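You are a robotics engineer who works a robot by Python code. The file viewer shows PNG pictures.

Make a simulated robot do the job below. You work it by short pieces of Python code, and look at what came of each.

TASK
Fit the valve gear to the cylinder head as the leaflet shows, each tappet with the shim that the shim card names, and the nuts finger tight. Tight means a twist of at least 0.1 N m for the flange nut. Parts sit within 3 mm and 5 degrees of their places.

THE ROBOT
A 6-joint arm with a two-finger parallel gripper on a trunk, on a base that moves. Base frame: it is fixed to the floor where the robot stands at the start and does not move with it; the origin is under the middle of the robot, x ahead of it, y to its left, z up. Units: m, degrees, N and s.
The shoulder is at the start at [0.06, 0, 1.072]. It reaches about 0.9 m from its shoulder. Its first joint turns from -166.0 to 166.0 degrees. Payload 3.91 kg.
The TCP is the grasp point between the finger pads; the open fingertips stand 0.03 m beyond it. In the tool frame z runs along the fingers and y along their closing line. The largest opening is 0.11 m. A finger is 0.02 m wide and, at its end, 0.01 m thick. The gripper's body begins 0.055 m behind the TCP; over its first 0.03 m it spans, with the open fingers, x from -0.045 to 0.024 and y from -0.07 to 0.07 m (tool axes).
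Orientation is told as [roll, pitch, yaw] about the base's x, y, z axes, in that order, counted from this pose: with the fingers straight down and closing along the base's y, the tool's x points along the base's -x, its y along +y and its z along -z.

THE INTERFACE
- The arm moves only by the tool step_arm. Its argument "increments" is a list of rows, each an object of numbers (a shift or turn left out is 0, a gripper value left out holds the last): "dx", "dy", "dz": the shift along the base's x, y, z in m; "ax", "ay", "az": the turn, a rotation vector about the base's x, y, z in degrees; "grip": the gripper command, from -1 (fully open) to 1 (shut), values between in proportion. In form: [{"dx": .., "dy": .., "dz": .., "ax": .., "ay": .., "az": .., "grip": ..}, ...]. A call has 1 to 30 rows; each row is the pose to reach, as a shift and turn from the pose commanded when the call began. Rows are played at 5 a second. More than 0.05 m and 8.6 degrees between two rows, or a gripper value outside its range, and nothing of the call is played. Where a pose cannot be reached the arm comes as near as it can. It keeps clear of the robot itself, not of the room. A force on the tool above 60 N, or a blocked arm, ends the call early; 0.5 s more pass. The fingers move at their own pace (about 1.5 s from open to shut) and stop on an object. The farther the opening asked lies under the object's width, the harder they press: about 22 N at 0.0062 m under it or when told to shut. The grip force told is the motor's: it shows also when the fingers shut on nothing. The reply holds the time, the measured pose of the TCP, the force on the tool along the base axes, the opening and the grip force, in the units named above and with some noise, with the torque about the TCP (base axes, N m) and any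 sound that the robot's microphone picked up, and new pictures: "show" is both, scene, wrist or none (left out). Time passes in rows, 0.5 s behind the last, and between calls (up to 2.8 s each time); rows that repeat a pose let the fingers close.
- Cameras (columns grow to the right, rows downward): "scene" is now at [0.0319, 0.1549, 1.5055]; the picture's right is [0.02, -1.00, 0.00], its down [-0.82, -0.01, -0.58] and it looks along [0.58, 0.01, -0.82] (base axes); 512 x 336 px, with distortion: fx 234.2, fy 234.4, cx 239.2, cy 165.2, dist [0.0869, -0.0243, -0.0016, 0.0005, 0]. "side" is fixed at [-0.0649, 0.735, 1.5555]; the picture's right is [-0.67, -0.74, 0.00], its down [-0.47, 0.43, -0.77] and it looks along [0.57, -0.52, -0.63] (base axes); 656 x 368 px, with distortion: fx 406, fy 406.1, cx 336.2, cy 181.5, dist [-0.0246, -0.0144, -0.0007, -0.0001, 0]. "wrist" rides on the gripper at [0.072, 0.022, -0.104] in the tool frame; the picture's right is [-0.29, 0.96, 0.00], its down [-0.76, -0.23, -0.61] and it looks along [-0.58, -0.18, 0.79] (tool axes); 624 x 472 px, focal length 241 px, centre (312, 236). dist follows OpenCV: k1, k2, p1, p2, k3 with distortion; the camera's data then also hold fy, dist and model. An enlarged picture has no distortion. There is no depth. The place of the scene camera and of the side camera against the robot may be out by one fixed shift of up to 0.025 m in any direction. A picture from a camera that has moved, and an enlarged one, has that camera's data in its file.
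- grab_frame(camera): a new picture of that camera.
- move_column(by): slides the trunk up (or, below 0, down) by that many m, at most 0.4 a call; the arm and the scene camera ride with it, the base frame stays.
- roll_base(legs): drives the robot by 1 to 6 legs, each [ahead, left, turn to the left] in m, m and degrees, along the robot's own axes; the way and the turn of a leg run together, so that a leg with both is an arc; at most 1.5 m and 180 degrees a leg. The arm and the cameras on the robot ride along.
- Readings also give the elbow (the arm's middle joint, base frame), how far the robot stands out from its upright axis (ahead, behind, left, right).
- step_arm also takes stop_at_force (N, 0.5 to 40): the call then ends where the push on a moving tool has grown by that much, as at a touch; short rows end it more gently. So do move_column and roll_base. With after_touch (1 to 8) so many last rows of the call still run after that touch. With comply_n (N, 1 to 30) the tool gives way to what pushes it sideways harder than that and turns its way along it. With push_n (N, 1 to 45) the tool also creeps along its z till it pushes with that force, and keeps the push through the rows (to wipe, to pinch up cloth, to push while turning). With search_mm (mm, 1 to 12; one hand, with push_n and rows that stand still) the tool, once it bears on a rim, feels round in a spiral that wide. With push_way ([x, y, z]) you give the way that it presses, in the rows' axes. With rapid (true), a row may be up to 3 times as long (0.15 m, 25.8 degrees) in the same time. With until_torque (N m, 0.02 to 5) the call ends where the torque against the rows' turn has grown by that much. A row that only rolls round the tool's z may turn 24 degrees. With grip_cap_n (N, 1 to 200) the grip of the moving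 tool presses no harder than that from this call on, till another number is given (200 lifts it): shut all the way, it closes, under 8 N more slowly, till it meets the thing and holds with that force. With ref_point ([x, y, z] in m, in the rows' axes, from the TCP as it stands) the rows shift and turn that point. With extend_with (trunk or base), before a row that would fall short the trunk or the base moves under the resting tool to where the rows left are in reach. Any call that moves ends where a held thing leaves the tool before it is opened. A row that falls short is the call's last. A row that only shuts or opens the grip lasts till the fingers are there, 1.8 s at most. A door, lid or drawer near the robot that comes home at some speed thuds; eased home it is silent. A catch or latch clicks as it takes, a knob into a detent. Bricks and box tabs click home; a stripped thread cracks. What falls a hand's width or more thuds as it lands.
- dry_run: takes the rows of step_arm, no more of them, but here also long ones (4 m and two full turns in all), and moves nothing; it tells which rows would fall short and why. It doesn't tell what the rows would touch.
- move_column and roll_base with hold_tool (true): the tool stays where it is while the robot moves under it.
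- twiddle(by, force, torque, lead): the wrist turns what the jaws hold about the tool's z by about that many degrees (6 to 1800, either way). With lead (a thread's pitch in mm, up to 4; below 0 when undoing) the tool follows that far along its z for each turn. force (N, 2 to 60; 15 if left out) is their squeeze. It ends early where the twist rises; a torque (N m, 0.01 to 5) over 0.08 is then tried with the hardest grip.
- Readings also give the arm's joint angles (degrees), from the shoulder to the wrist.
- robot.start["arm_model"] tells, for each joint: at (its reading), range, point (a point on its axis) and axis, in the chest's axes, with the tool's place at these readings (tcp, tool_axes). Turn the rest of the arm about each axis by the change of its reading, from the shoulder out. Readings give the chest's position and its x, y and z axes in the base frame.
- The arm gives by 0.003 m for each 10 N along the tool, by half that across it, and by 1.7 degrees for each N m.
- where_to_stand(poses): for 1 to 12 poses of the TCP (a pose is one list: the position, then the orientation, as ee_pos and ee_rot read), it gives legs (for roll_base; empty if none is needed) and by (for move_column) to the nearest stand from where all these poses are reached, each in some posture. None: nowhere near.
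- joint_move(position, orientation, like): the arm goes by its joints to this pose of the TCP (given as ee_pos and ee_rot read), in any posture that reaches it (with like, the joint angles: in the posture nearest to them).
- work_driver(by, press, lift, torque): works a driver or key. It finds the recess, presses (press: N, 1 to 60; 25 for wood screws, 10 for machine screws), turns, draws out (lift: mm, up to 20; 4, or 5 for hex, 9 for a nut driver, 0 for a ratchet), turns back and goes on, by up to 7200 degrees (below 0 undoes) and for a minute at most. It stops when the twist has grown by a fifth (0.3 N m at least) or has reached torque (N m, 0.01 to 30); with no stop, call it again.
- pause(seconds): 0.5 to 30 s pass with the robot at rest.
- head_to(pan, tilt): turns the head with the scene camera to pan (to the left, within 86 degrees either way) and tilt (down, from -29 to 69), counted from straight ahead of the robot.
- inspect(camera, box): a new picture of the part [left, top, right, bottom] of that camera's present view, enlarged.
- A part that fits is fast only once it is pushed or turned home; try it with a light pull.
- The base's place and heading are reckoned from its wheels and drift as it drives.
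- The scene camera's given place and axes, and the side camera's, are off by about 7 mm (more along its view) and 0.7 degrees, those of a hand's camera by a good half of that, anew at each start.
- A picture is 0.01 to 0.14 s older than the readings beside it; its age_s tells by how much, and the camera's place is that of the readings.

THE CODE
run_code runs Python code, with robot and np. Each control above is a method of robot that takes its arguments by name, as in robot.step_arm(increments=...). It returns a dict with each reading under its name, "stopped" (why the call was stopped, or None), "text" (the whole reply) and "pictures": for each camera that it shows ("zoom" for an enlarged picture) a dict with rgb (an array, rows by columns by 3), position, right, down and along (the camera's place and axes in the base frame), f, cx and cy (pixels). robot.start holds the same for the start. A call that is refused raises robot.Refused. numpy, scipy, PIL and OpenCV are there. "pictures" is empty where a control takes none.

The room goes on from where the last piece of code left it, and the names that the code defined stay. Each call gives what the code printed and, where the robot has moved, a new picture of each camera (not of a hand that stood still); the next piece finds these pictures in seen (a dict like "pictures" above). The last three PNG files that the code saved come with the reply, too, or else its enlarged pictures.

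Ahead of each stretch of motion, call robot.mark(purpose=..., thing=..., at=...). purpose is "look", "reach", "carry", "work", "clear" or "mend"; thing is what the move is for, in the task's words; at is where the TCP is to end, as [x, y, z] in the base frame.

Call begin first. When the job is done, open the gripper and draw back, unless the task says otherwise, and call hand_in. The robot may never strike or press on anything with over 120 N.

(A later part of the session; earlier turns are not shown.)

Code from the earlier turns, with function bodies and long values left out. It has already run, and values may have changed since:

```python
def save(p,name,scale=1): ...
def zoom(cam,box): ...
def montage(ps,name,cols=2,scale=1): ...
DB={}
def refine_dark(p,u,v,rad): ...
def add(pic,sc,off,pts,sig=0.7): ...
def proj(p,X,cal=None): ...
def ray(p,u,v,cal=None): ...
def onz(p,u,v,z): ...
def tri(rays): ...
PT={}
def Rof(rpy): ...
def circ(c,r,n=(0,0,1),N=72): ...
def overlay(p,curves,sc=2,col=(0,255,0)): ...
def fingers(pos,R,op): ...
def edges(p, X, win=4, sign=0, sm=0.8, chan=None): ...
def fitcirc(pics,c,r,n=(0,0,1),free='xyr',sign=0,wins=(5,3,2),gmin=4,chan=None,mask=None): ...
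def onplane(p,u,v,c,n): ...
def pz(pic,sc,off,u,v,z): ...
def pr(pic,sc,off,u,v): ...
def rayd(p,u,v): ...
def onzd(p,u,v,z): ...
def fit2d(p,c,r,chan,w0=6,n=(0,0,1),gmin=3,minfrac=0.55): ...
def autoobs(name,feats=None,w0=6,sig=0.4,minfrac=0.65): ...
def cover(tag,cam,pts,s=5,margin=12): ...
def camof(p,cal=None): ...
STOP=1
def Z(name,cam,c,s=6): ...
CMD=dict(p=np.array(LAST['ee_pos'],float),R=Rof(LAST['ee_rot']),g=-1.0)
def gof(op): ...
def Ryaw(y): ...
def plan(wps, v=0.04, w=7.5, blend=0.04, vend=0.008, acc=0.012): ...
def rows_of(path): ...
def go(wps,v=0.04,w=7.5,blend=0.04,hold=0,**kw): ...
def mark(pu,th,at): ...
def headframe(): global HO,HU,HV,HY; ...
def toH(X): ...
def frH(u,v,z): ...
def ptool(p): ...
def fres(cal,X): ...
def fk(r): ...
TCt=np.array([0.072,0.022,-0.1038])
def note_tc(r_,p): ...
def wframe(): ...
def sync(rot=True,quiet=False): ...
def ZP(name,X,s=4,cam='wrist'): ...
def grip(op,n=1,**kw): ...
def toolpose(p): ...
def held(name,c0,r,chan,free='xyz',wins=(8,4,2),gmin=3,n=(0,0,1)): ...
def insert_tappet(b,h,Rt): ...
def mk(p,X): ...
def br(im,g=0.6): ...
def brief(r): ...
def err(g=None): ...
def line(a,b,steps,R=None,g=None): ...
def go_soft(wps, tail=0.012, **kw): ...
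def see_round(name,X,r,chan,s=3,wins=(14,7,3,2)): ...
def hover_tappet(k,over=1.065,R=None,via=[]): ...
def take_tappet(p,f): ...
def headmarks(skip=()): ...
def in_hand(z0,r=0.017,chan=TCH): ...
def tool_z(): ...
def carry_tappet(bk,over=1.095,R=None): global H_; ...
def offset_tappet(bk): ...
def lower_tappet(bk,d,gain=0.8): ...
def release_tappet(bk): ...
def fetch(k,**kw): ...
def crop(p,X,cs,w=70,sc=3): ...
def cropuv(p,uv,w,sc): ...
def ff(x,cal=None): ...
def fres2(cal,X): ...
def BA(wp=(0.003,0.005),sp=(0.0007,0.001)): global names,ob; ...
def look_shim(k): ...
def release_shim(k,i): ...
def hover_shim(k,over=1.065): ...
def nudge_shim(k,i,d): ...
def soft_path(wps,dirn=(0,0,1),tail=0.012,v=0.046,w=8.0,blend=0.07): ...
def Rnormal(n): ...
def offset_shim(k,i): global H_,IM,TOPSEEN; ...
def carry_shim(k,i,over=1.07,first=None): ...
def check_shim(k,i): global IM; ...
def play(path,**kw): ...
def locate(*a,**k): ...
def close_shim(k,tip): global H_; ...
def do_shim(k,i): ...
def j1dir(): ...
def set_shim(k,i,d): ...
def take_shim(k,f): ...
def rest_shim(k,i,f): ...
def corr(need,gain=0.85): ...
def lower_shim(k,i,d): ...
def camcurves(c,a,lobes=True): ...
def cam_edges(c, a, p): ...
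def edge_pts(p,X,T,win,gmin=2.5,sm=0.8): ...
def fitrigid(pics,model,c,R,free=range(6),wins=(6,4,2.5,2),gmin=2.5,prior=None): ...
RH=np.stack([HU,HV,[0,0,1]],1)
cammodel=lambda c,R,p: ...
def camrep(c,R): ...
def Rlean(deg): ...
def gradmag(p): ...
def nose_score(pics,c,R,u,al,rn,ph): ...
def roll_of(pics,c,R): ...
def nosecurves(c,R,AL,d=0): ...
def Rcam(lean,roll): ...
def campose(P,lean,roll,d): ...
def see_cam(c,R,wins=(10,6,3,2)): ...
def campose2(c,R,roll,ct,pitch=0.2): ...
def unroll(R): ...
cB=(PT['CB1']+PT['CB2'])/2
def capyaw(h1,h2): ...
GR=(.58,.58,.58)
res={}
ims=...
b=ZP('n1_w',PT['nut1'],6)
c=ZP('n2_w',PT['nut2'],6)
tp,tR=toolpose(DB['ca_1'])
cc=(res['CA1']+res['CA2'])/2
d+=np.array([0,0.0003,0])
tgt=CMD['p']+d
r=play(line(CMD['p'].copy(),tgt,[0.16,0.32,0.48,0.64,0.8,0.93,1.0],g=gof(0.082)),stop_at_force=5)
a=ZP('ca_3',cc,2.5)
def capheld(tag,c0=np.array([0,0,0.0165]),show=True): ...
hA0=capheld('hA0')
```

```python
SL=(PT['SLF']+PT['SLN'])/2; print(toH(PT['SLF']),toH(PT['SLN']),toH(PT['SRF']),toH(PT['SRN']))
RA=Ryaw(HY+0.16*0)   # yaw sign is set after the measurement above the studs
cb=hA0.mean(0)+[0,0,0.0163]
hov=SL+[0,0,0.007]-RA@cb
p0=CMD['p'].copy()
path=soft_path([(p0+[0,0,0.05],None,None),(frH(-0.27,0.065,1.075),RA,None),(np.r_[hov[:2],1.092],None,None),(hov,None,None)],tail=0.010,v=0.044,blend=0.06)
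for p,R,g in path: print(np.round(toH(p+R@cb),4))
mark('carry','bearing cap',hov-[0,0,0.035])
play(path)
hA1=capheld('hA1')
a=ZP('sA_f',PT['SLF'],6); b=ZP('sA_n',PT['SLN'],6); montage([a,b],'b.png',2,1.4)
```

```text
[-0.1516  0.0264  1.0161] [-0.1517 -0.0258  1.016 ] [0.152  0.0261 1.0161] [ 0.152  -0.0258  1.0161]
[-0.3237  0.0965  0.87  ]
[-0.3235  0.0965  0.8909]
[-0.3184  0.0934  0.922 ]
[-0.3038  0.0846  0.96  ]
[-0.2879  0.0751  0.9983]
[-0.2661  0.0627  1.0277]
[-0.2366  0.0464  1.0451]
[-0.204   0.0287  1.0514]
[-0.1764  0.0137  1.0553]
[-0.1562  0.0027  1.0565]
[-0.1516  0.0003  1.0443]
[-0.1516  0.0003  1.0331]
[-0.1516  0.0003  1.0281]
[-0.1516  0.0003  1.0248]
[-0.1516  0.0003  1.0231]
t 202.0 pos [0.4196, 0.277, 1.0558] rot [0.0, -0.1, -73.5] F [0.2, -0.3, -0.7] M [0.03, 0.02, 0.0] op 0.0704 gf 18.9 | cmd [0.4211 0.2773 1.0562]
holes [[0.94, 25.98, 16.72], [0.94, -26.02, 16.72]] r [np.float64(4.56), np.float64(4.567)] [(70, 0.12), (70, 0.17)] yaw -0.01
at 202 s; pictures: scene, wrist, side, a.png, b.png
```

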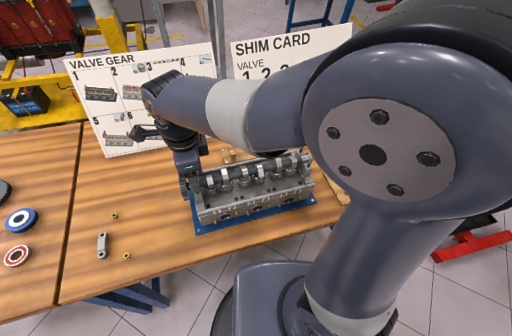

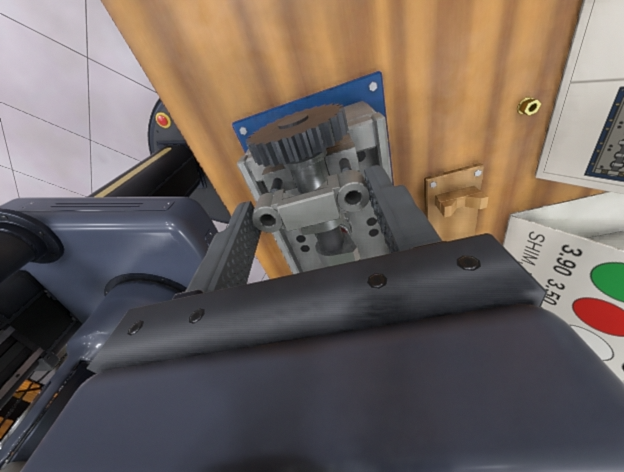

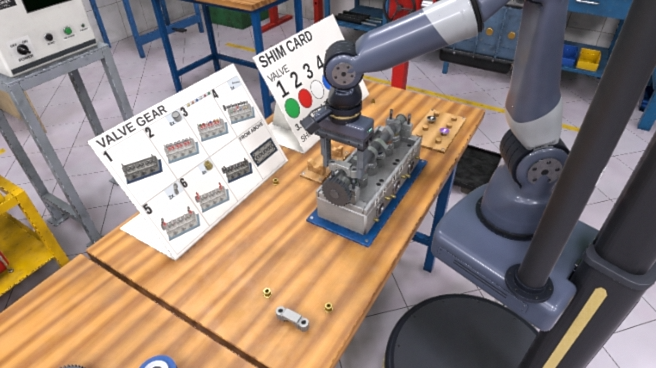

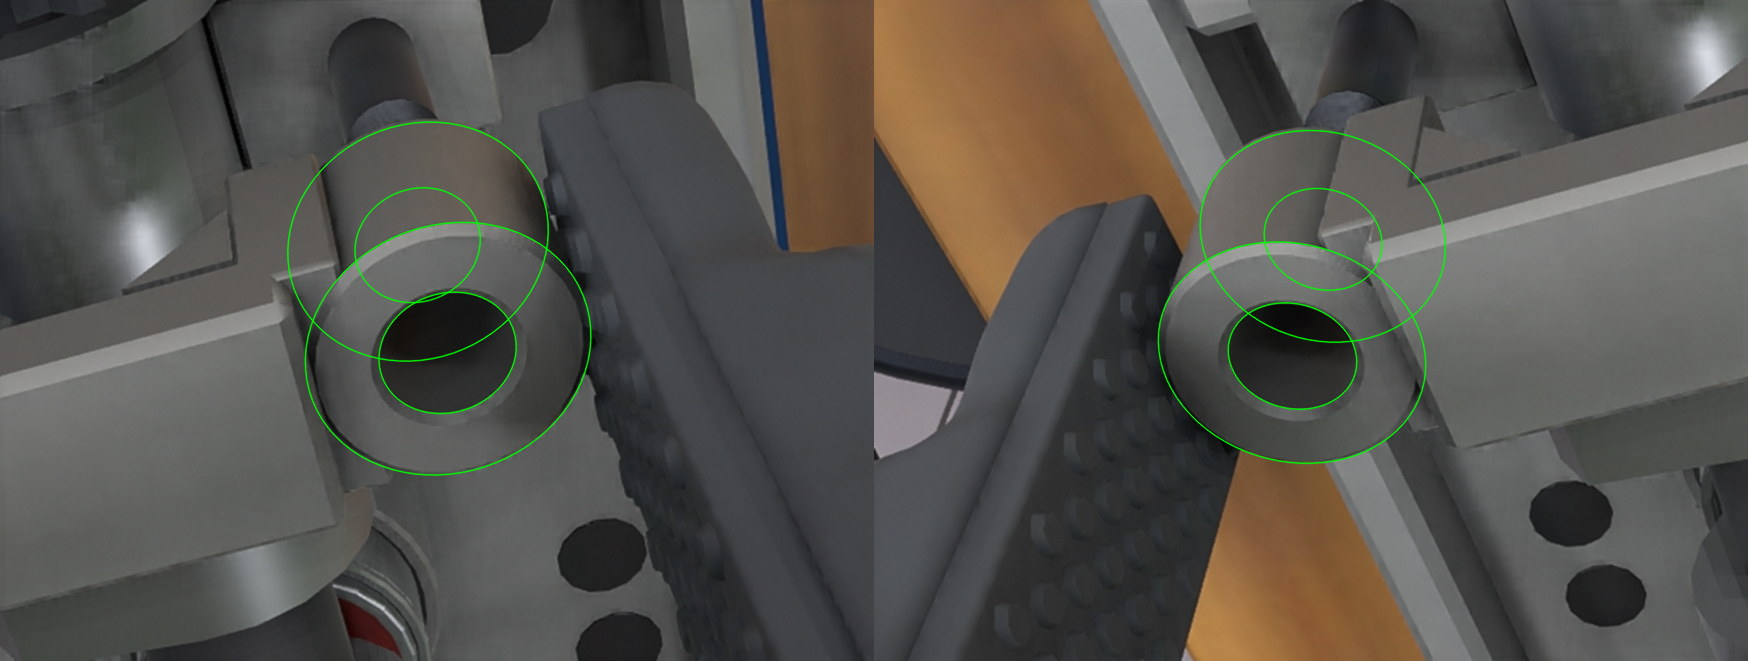

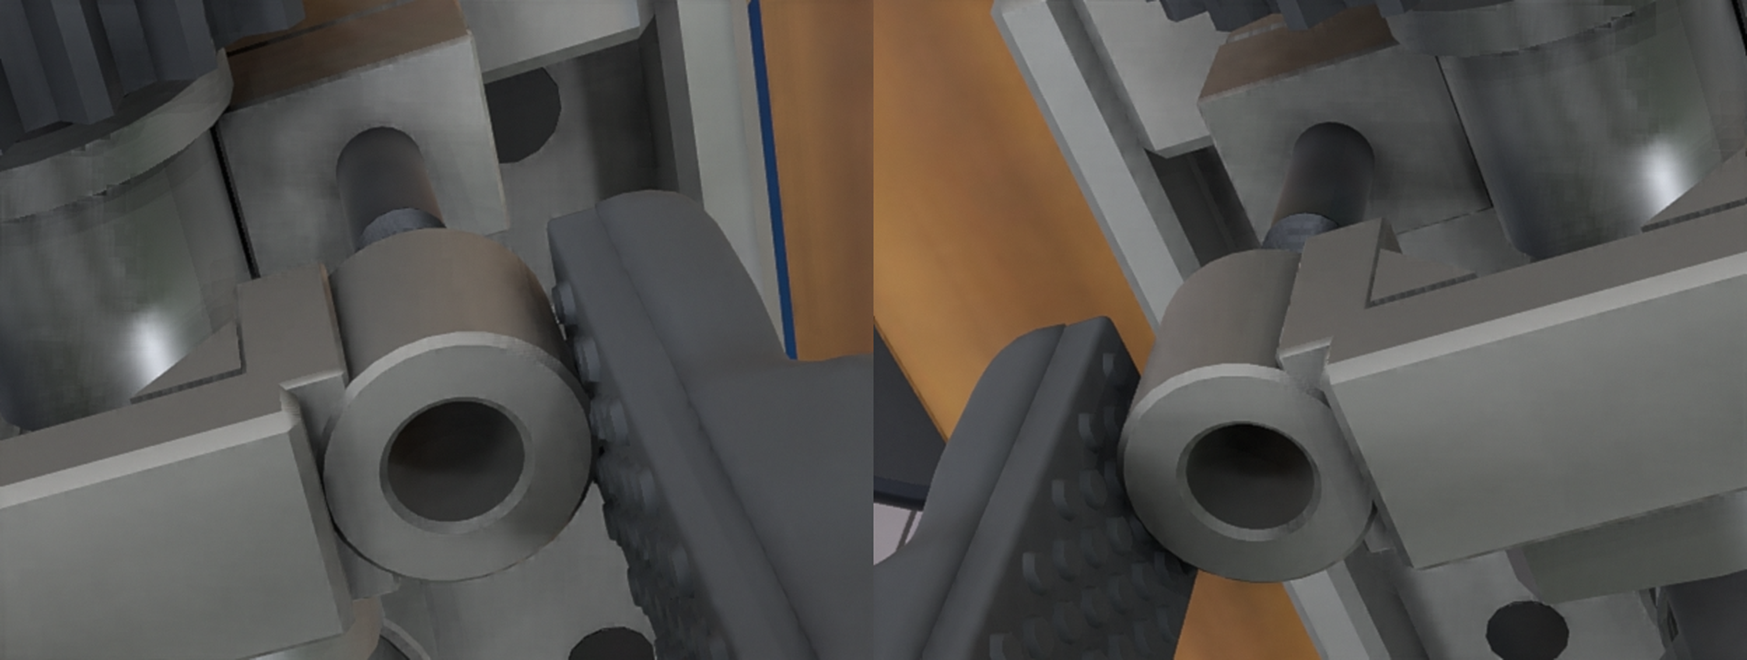

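```python
nms=locate('L%d'%STOP,headmarks()); print(err())
def studmodel(S,zb,r=0.004,zmax=1.003):
    def model(c,R,p):
        C=np.asarray(proj_center(p)) if False else ray(p,0,0)[0]
        Xs=[];Ts=[]
        for s in S:
            s=c+R@s; d=(C-s)[:2]; a0=np.arctan2(d[1],d[0]); D=np.linalg.norm(d); h=np.arccos(r/D)
            t=a0+np.linspace(-h,h,30)*0.95
            Xs.append(np.c_[s[0]+r*np.cos(t),s[1]+r*np.sin(t),np.full(30,s[2])]); Ts.append(np.c_[-np.sin(t),np.cos(t),0*t])
            for a in(a0-h,a0+h):
                z=np.linspace(0.001,zmax-zb,12); Xs.append(np.c_[np.full(12,s[0]+r*np.cos(a)),np.full(12,s[1]+r*np.sin(a)),s[2]+z]); Ts.append(np.tile([0,0,1.],(12,1)))
        return np.concatenate(Xs),np.concatenate(Ts)
    return model
ims=[]
for nm,k in(('st_lf','SLF'),('st_ln','SLN'),('sA_f','SLF'),('sA_n','SLN')):
    s=PT[k]; ims.append(overlay(DB[nm],[circ(np.r_[s[:2],z],0.004) for z in(0.988,1.005,1.016)],1.3))
montage(ims,'a.png',2)
```

```text
marks ['F1', 'F2', 'F3', 'N2', 'N3', 'PFL', 'PNL'] corr [ 0.84 -1.54 -0.08 -0.43 -0.19  1.4 ] med 0.23
(array([-0.0006, -0.0001, -0.0002]), array([-0.1507, -0.0008, -0.0568]))
at 202 s; pictures: a.png
```

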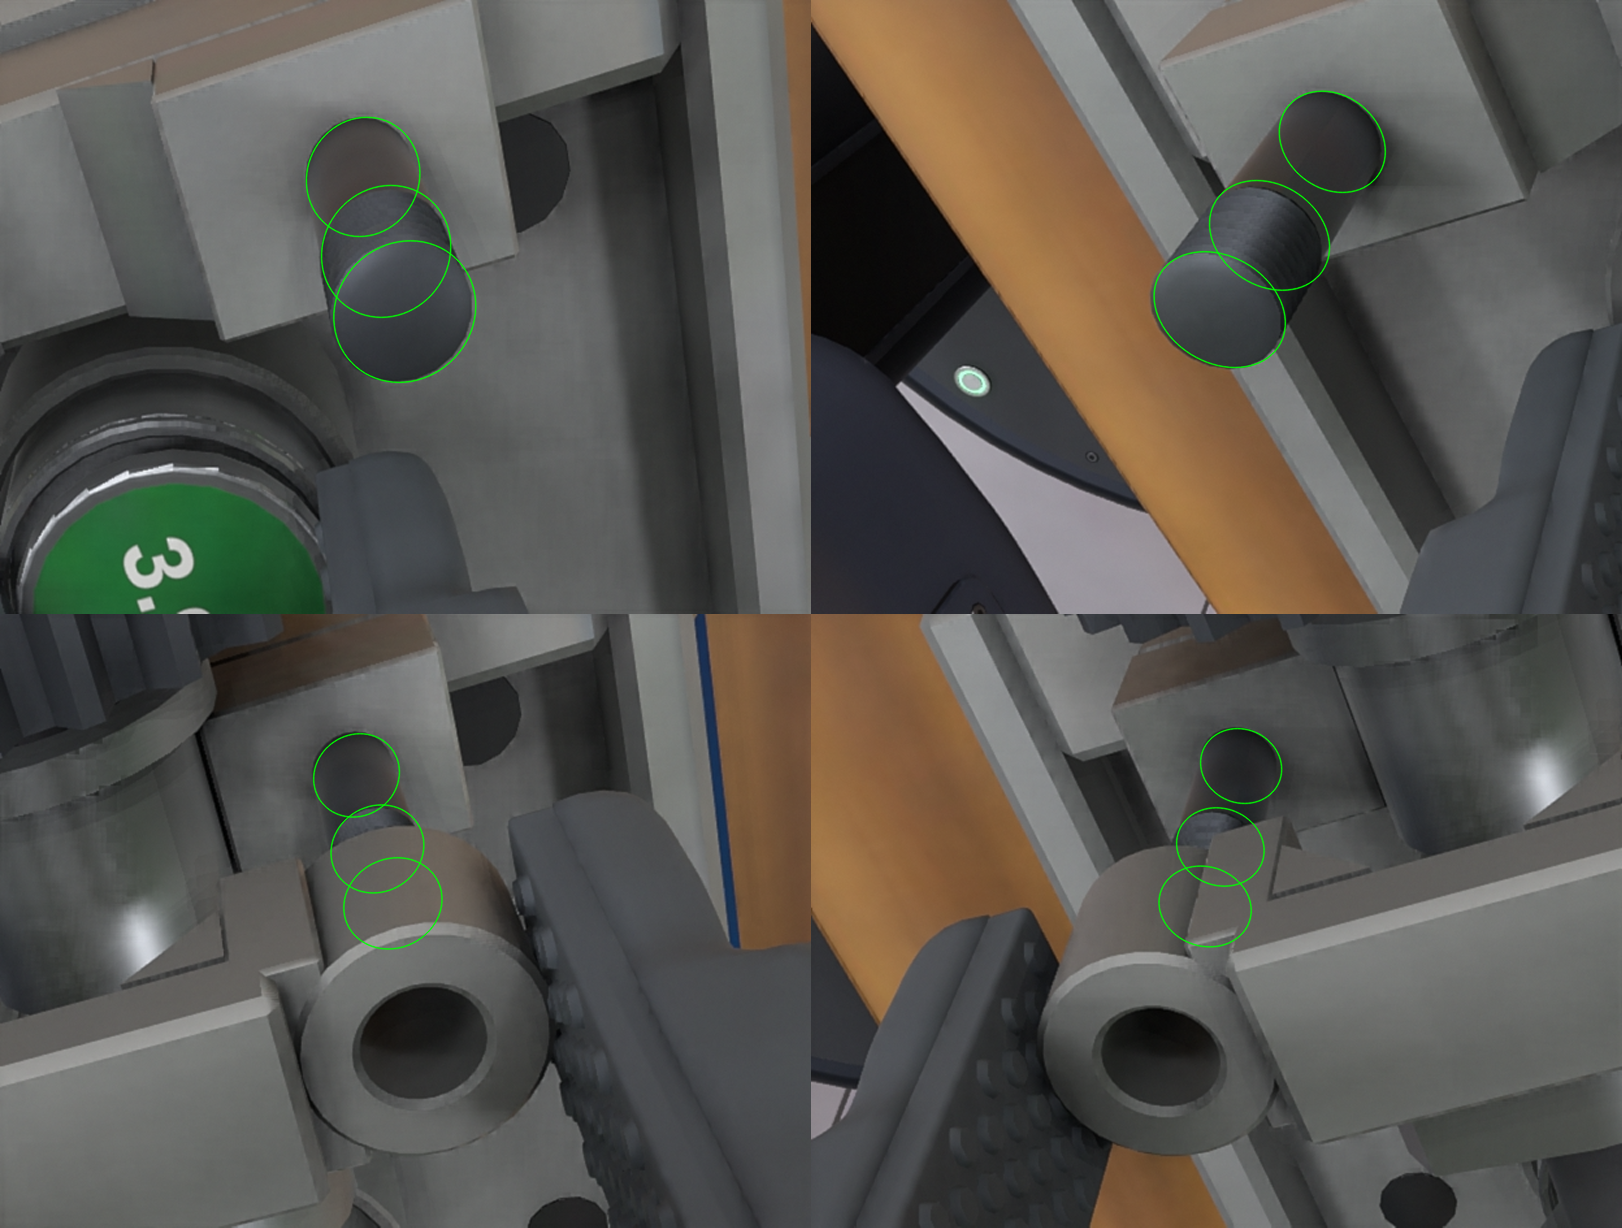

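```python
def caprep(h,studs,picname):
    tp,tR=toolpose(DB[picname]); hb=np.array([tp+tR@(x+[0,0,0.0163]) for x in h]); S=np.array([PT[k] for k in studs])
    if np.linalg.norm(hb[0]-S[0])>0.03: S=S[::-1]
    d=(hb-S); print('hole bottom - stud top (u,v,z mm)',np.round(d@RH*1000,2).tolist())
    yaw=np.degrees(np.arctan2(*(hb[0]-hb[1])[[1,0]])-np.arctan2(*(S[0]-S[1])[[1,0]])); print('yaw err',round(yaw,2),'tool tilt',np.round(np.degrees(RH.T@tR[:,2])[:2],2))
    return hb,d.mean(0),yaw
hb,d,yw=caprep(hA1,('SLF','SLN'),'hA1_1')
a=ZP('sA_d',SL+[0,0,0.005],6,'side'); b=ZP('sA_s',SL+[0,0,0.005],6,'scene')
cur=[circ(x,0.0095) for x in hb]+[circ(x+[0,0,0.0163],0.00457) for x in hb]+[circ(PT[k],0.004) for k in('SLF','SLN')]
def crop(im,c,w,h): 
    x,y=int(c[0]),int(c[1]); return im[max(y-h,0):y+h,max(x-w,0):x+w]
montage([crop(overlay(p,cur,4),(proj(p,SL+[0,0,0.005])+.5)*4,450,400) for p in(a,b)],'a.png',2)
```

```text
hole bottom - stud top (u,v,z mm) [[-0.01, -0.64, 6.92], [0.02, -0.49, 6.97]]
yaw err 0.03 tool tilt [ 0.14 -0.04]
at 202 s; pictures: a.png
```

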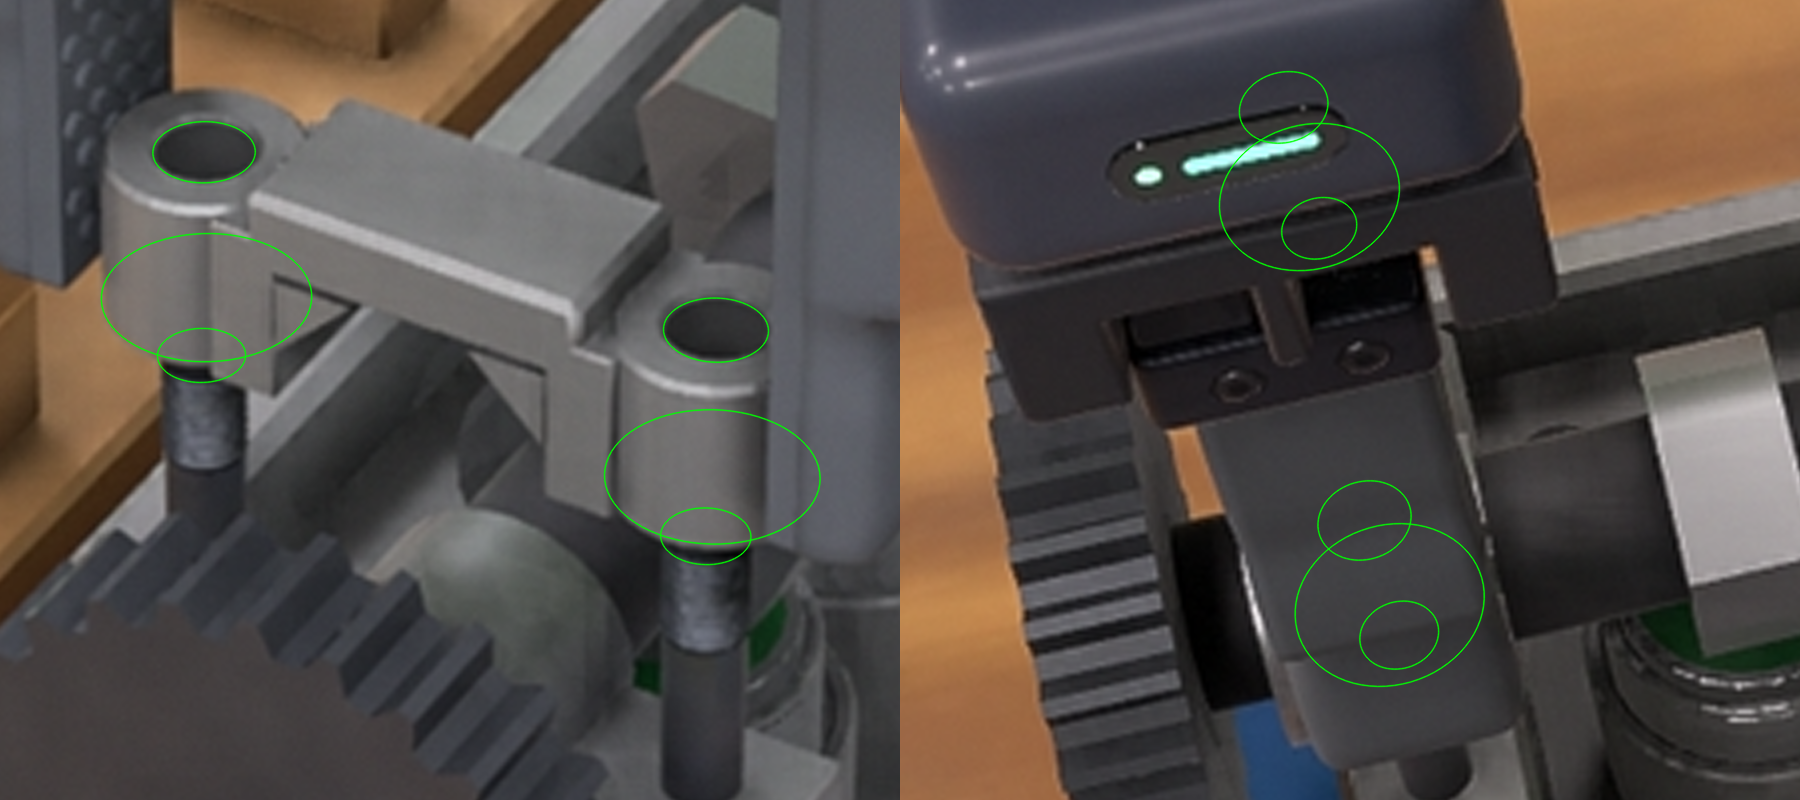

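```python
p0=CMD['p'].copy(); a0=p0-np.r_[d[:2],0]; zs=p0[2]-d[2]-0.028
mark('carry','bearing cap',np.r_[a0[:2],zs])
dz=[0.003,0.0055,0.0075,0.0095,0.012,0.016,0.0205,0.025,0.029,0.032,0.034,0.0355,0.0368]
path=[(a0-[0,0,x],CMD['R'],CMD['g']) for x in dz]
r=play(path,stop_at_force=4)
print(r['text'][:600]); print(err(), 'expected seat z',zs)
a=ZP('sA_d2',SL-[0,0,0.015],6,'side'); b=ZP('sA_w2',SL-[0,0,0.015],2.5); montage([a,b],'a.png',2,1.4)
```

```text
t 205.0 pos [0.4194, 0.2767, 1.0226] rot [0.0, -0.1, -73.5] F [-0.1, 0.3, 0.3] M [0.03, -0.02, 0.01] op 0.0704 gf 18.9 | cmd [0.4216 0.2774 1.0222]
   > stopped in row 13: the force on the tool changed by as much as was asked; the commanded pose now lies on the row's line, as far along as the tool got
time_s: 205.0
ee_pos: [0.4194, 0.2767, 1.0226]
ee_rot: [0.0, -0.1, -73.5]
ft_force: [-0.1, 0.3, 0.3]
moment: [0.03, -0.02, 0.01]
opening: 0.0704
grasp_force: 18.9
joint angles: [-45.9, 22.7, 0.0, 96.9, -0.1, 60.5, 119.3]
elbow: [0.227, 0.0757, 1.4197]
joints allow a turn about the tool's z of: [50.0, -290.0]
trunk travel left (down, up): [-0.512, 0.078]
robot x, y, heading: [0.0887, -0.004, 0.3]
stands out: [0.392, 0.296, 0.383, 0.296]
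chest position: [0.0898, -0.0038, 1.0718]
chest axes: [[1.0, 0.0, -0.0003], [0.0, 1.0, -0.0011], [0.0003, 0.0011, 1.0]]
head pan, tilt: [1.0, 54.6]
stopped in r
(array([-0.001 ,  0.0008, -0.0004]), array([-0.2202,  0.0842, -0.0148])) expected seat z 1.0212434784897635
at 205 s; pictures: scene, wrist, side, a.png
```

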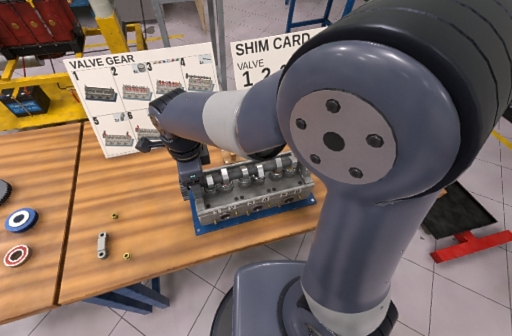

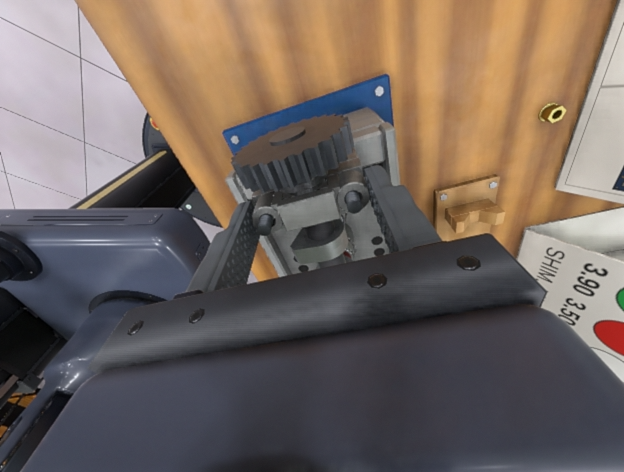

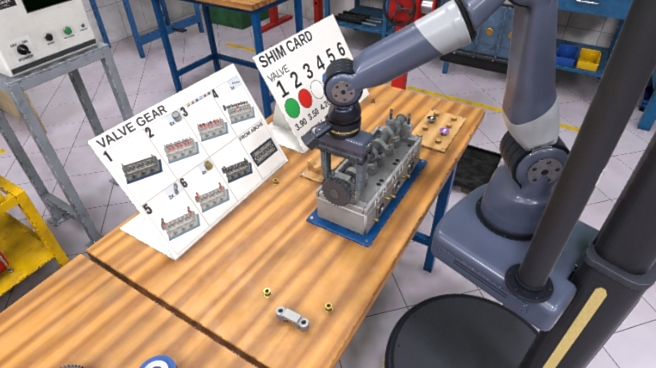

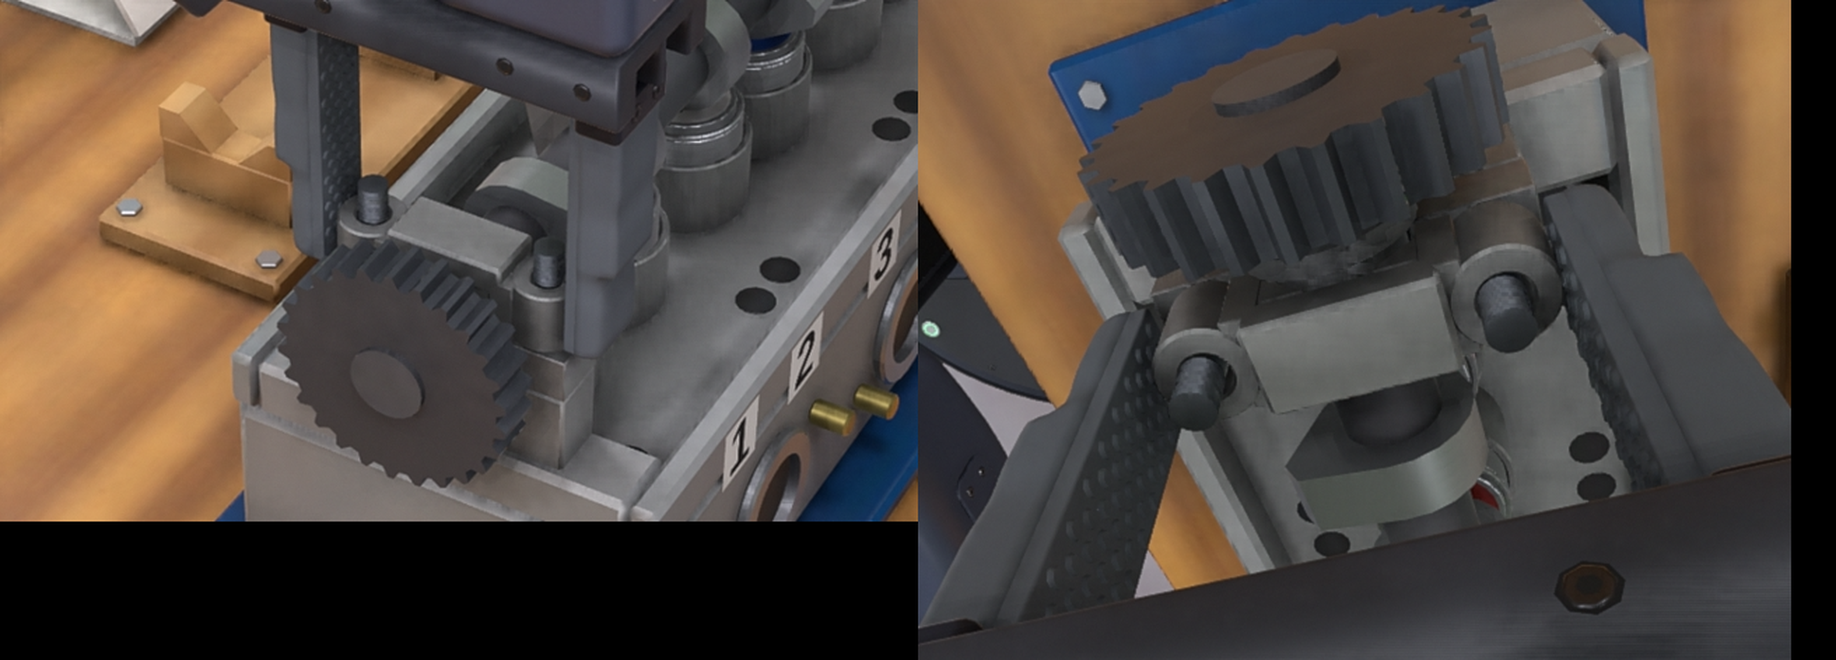

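```python
nms=locate('L%d'%STOP,headmarks()); print(err())
ZP('n3_w2',PT['nut3'],6); ZP('sA_f2',PT['SLF'],6); ZP('sA_n2',PT['SLN'],6)
yB=capyaw(PT['CB1'],PT['CB2']); print(yB,toH(cB))
p0=CMD['p'].copy()
mark('clear','bearing cap',p0+[0,0,0.06])
grip(0.080)
path=plan([(p0+[0,0,0.062],None,0.085),(frH(-0.27,-0.02,1.08),Ryaw(yB),0.088),(np.r_[cB[:2],0.985],None,None),(np.r_[cB[:2],0.923],None,None)],v=0.044,w=8,blend=0.035,vend=0.008,acc=0.009)
for p,R,g in path: print(np.round(toH(p+R@[0,0,.03]),4))
print(robot.dry_run(increments=rows_of(path))['text'][:200])
mark('reach','bearing cap',np.r_[cB[:2],0.8935])
play(path); print(err())
a=ZP('cb_1',PT['CB1'],6); b=ZP('cb_2',PT['CB2'],6)
montage([a,b],'a.png',2,1.2)
```

```text
marks ['F2', 'F3', 'N3', 'PFL', 'PNL'] corr [ 0.75 -0.76  0.41 -0.06 -1.08 -0.46] med 0.18
(array([-0.0001,  0.    ,  0.    ]), array([-0.2237,  0.0222, -0.0413]))
-71.59413264268873 [-0.4211 -0.0434  0.8764]
t 205.7 pos [0.4191, 0.2768, 1.0224] rot [-0.1, -0.2, -73.5] F [0.3, 0.4, -0.5] M [0.01, -0.01, 0.0] op 0.0801 gf 0.2 | cmd [0.4216 0.2774 1.0222]
   > mean force: [0.01, 0.09, -0.04]
[-0.1507  0.0009  0.9999]
[-0.1507  0.0009  1.0157]
[-0.1527  0.0005  1.0372]
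[-0.1688 -0.0023  1.0519]
[-0.2059 -0.0088  1.0523]
[-0.2465 -0.0159  1.0504]
[-0.2845 -0.0222  1.0396]
[-0.3196 -0.0277  1.0188]
[-0.3528 -0.0328  0.998 ]
[-0.382  -0.0373  0.9796]
[-0.4058 -0.041   0.9629]
[-0.4178 -0.0429  0.9444]
[-0.4211 -0.0434  0.9258]
[-0.4211 -0.0434  0.9101]
[-0.4211 -0.0434  0.8992]
[-0.4211 -0.0434  0.893 ]
every row is in reach
t 209.9 pos [0.3011, 0.5222, 0.9239] rot [0.1, 0.0, -71.4] F [-0.5, 0.2, -0.4] M [-0.02, 0.02, -0.03] op 0.0881 gf 0.1 | cmd [0.3011 0.5236 0.923 ]
(array([0.0002, 0.0008, 0.0003]), array([-0.0159,  0.0395,  0.2754]))
at 210 s; pictures: scene, wrist, side, a.png
```

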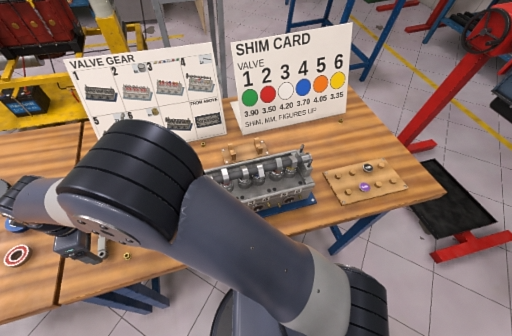

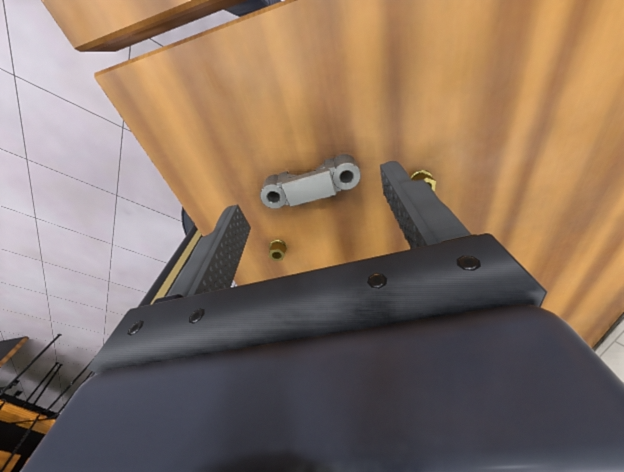

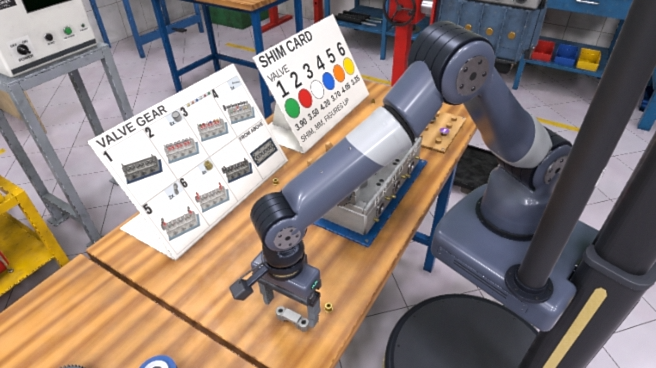

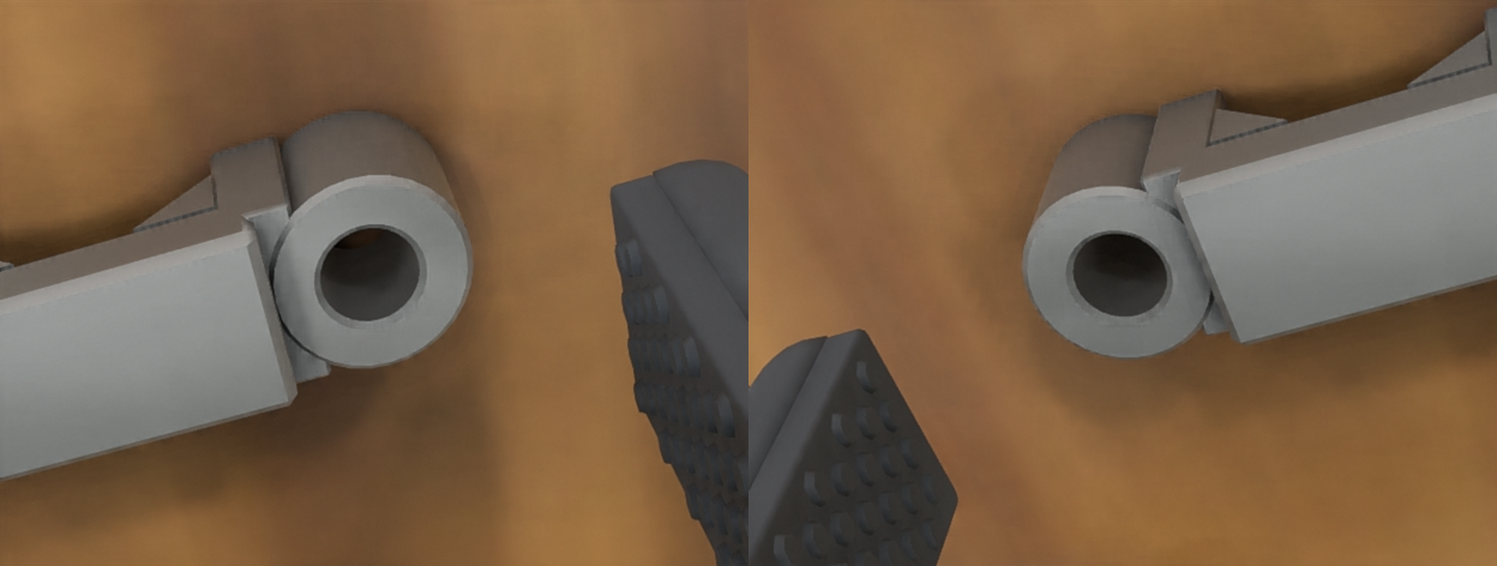

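```python
res={}
for nm,k in(('cb_1','CB1'),('cb_2','CB2')):
    c0=onz(DB[nm],*([370/1.2,273/1.2] if k=='CB1' else [(1119-749)/1.2,275/1.2]),0.8760)
    c,r,n,q=fitcirc([nm],c0,0.0045,free='xyr',chan=GR,wins=(5,3,2),gmin=3); res[k]=c; print(k,c,r,q)
L=np.linalg.norm(res['CB1']-res['CB2']); C=ray(DB['cb_1'],0,0)[0]; cc=C+((res['CB1']+res['CB2'])/2-C)*0.052/L
tp,tR=toolpose(DB['cb_1']); print(L,capyaw(res['CB1'],res['CB2']),cc, tR.T@(cc-tp))
ZP('n2_w3',PT['nut2'],6)
d=cc-tp; assert np.linalg.norm(d[:2])<0.004
tgt=CMD['p']+d; tgt[2]=CMD['p'][2]+d[2]+0.0168; print(tgt)
mark('reach','bearing cap',tgt)
r=play(line(CMD['p'].copy(),tgt,[0.16,0.32,0.48,0.64,0.8,0.93,1.0],g=gof(0.082)),stop_at_force=5)
if not r['stopped']:
    grip(0.065,2)
    hB0=capheld('hB0'); print(err())
```

```text
CB1 [0.3253 0.5325 0.876 ] 0.00456864258425031 (73, 0.17)
CB2 [0.2759 0.5159 0.876 ] 0.00456712307458054 (72, 0.04)
0.05210350130813179 -71.47962415845159 [0.3006 0.5243 0.8763] [ 0.0002 -0.0007  0.047 ]
[0.3004 0.5236 0.8928]
t 211.7 pos [0.2999, 0.5232, 0.8938] rot [0.1, 0.0, -71.4] F [0.1, 0.5, -0.4] M [-0.04, -0.02, -0.01] op 0.0819 gf 0.2 | cmd [0.3004 0.5236 0.8928]
t 212.9 pos [0.2998, 0.5231, 0.8941] rot [0.2, -0.1, -71.4] F [-0.1, 0.3, 2.2] M [0.05, -0.03, -0.01] op 0.0701 gf 16.9 | cmd [0.3004 0.5236 0.8928]
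   > mean force: [-0.4, -0.16, 0.6]
holes [[-0.43, 25.97, 16.97], [-0.29, -26.03, 16.97]] r [np.float64(4.569), np.float64(4.571)] [(68, 0.12), (71, 0.23)] yaw -0.16
(array([0.0001, 0.0006, 0.0007]), array([-0.1304, -0.1089,  0.3329]))
at 213 s; pictures: scene, wrist, side, a.png
```

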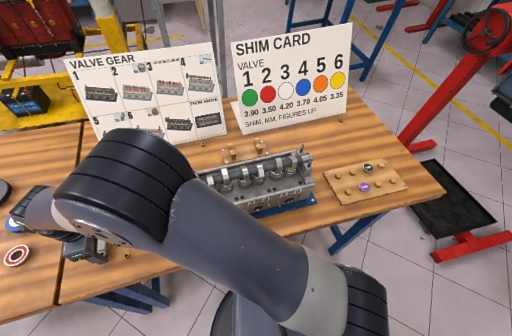

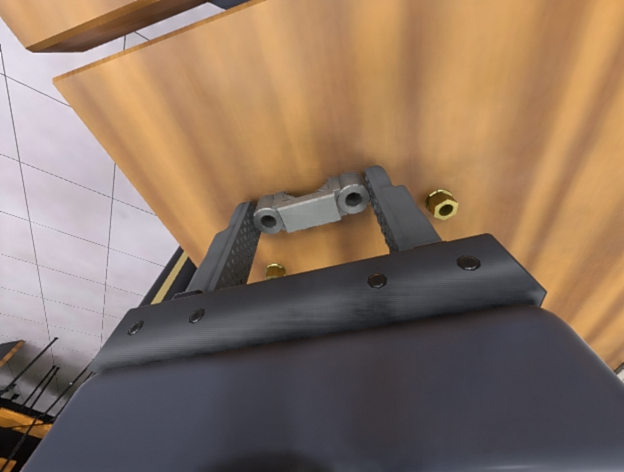

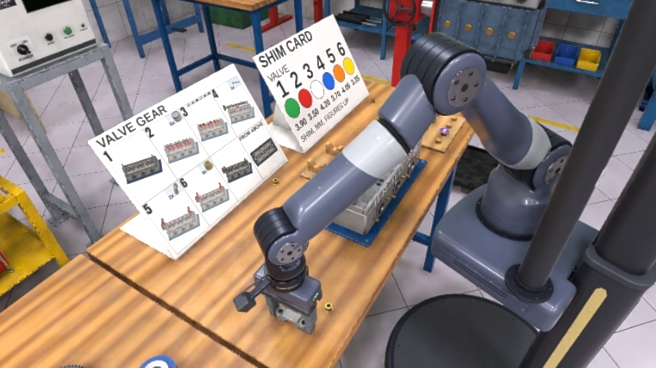

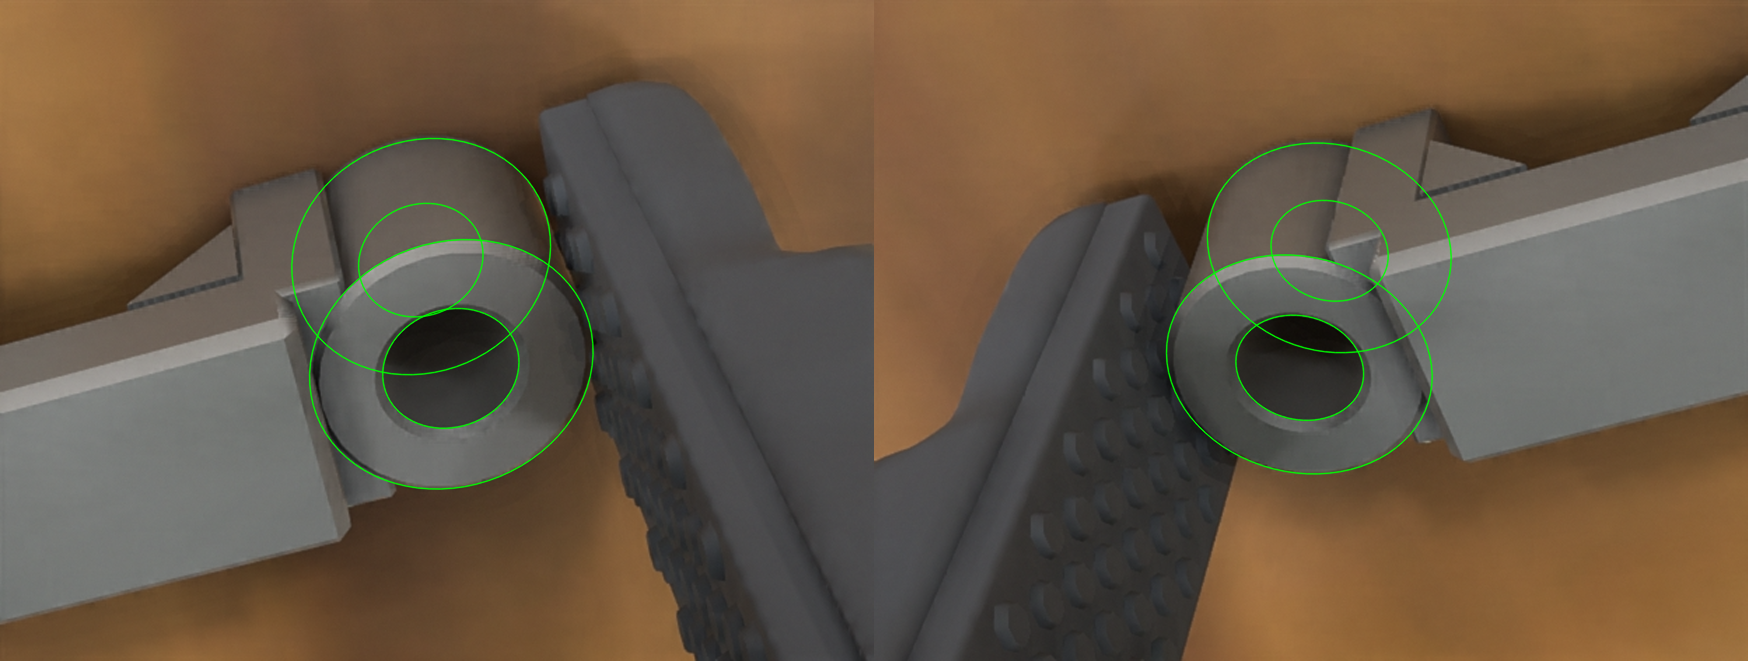

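```python
ZP('n1_w3',PT['nut1'],6)
SR=(PT['SRF']+PT['SRN'])/2
cb=hB0.mean(0)+[0,0,0.0163]; RB=Ryaw(HY)
hov=SR+[0,0,0.007]-RB@cb
p0=CMD['p'].copy()
path=soft_path([(p0+[0,0,0.06],None,None),(frH(-0.27,-0.025,1.088),RB,None),(np.r_[hov[:2],1.088],None,None),(hov,None,None)],tail=0.010,v=0.045,blend=0.06)
for p,R,g in path: print(np.round(toH(p+R@cb),4))
print(robot.dry_run(increments=rows_of(path))['text'][:200])
mark('carry','bearing cap',hov-[0,0,0.035])
play(path)
nms=locate('L%d'%STOP,headmarks()); print(err())
hB1=capheld('hB1')
hb,d,yw=caprep(hB1,('SRF','SRN'),'hB1_1')
ims=[]
for nm,k in(('sB_f','SRF'),('sB_n','SRN')):
    ZP(nm,PT[k]-[0,0,0.01],6); s=PT[k]; ims.append(overlay(DB[nm],[circ(np.r_[s[:2],z],0.004) for z in(0.988,1.005,1.016)],1.4))
a=ZP('sB_d',SR+[0,0,0.005],6,'side')
cur=[circ(x,0.0095) for x in hb]+[circ(x+[0,0,0.0163],0.00457) for x in hb]+[circ(PT[k],0.004) for k in('SRF','SRN')]
ims.append(crop(overlay(a,cur,4),(proj(a,SR+[0,0,0.005])+.5)*4,430,330))
montage(ims,'b.png',2)
```

```text
[-0.421  -0.0441  0.869 ]
[-0.421  -0.0441  0.8899]
[-0.4145 -0.0433  0.919 ]
[-0.3879 -0.04    0.9491]
[-0.3555 -0.0359  0.978 ]
[-0.3231 -0.0318  1.007 ]
[-0.2896 -0.0278  1.0332]
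[-0.2522 -0.0244  1.0492]
[-0.2108 -0.0215  1.0547]
[-0.1672 -0.0189  1.0547]
[-0.1236 -0.0163  1.0547]
[-0.0801 -0.0137  1.0547]
[-0.0365 -0.0111  1.0547]
[ 0.0071 -0.0085  1.0547]
[ 0.0503 -0.0059  1.0547]
[ 0.0885 -0.0037  1.0547]
[ 0.1199 -0.0018  1.0547]
[ 0.1443 -0.0003  1.0545]
[0.152  0.0001 1.0442]
[0.152  0.0001 1.0331]
[0.152  0.0001 1.0281]
[0.152  0.0001 1.0248]
[0.152  0.0001 1.0231]
every row is in reach
t 217.8 pos [0.5078, -0.0141, 1.0575] rot [0.1, 0.1, -72.8] F [-0.3, -0.3, -0.3] M [0.0, 0.03, 0.02] op 0.0701 gf 17.1 | cmd [ 0.5082 -0.0122  1.0563]
marks ['F6', 'N4', 'N5', 'N6'] corr [ 1.43 -0.42  0.22 -0.13 -0.16 -0.22] med 0.19
(array([ 0.0009, -0.0011,  0.0004]), array([0.1021, 0.0659, 0.387 ]))
holes [[-0.42, 25.98, 16.95], [-0.3, -26.02, 16.95]] r [np.float64(4.568), np.float64(4.574)] [(67, 0.15), (72, 0.21)] yaw -0.13
hole bottom - stud top (u,v,z mm) [[1.12, 0.51, 7.45], [1.37, 0.45, 7.49]]
yaw err 0.28 tool tilt [-0.12 -0.03]
at 218 s; pictures: scene, wrist, side, a.png, b.png
```

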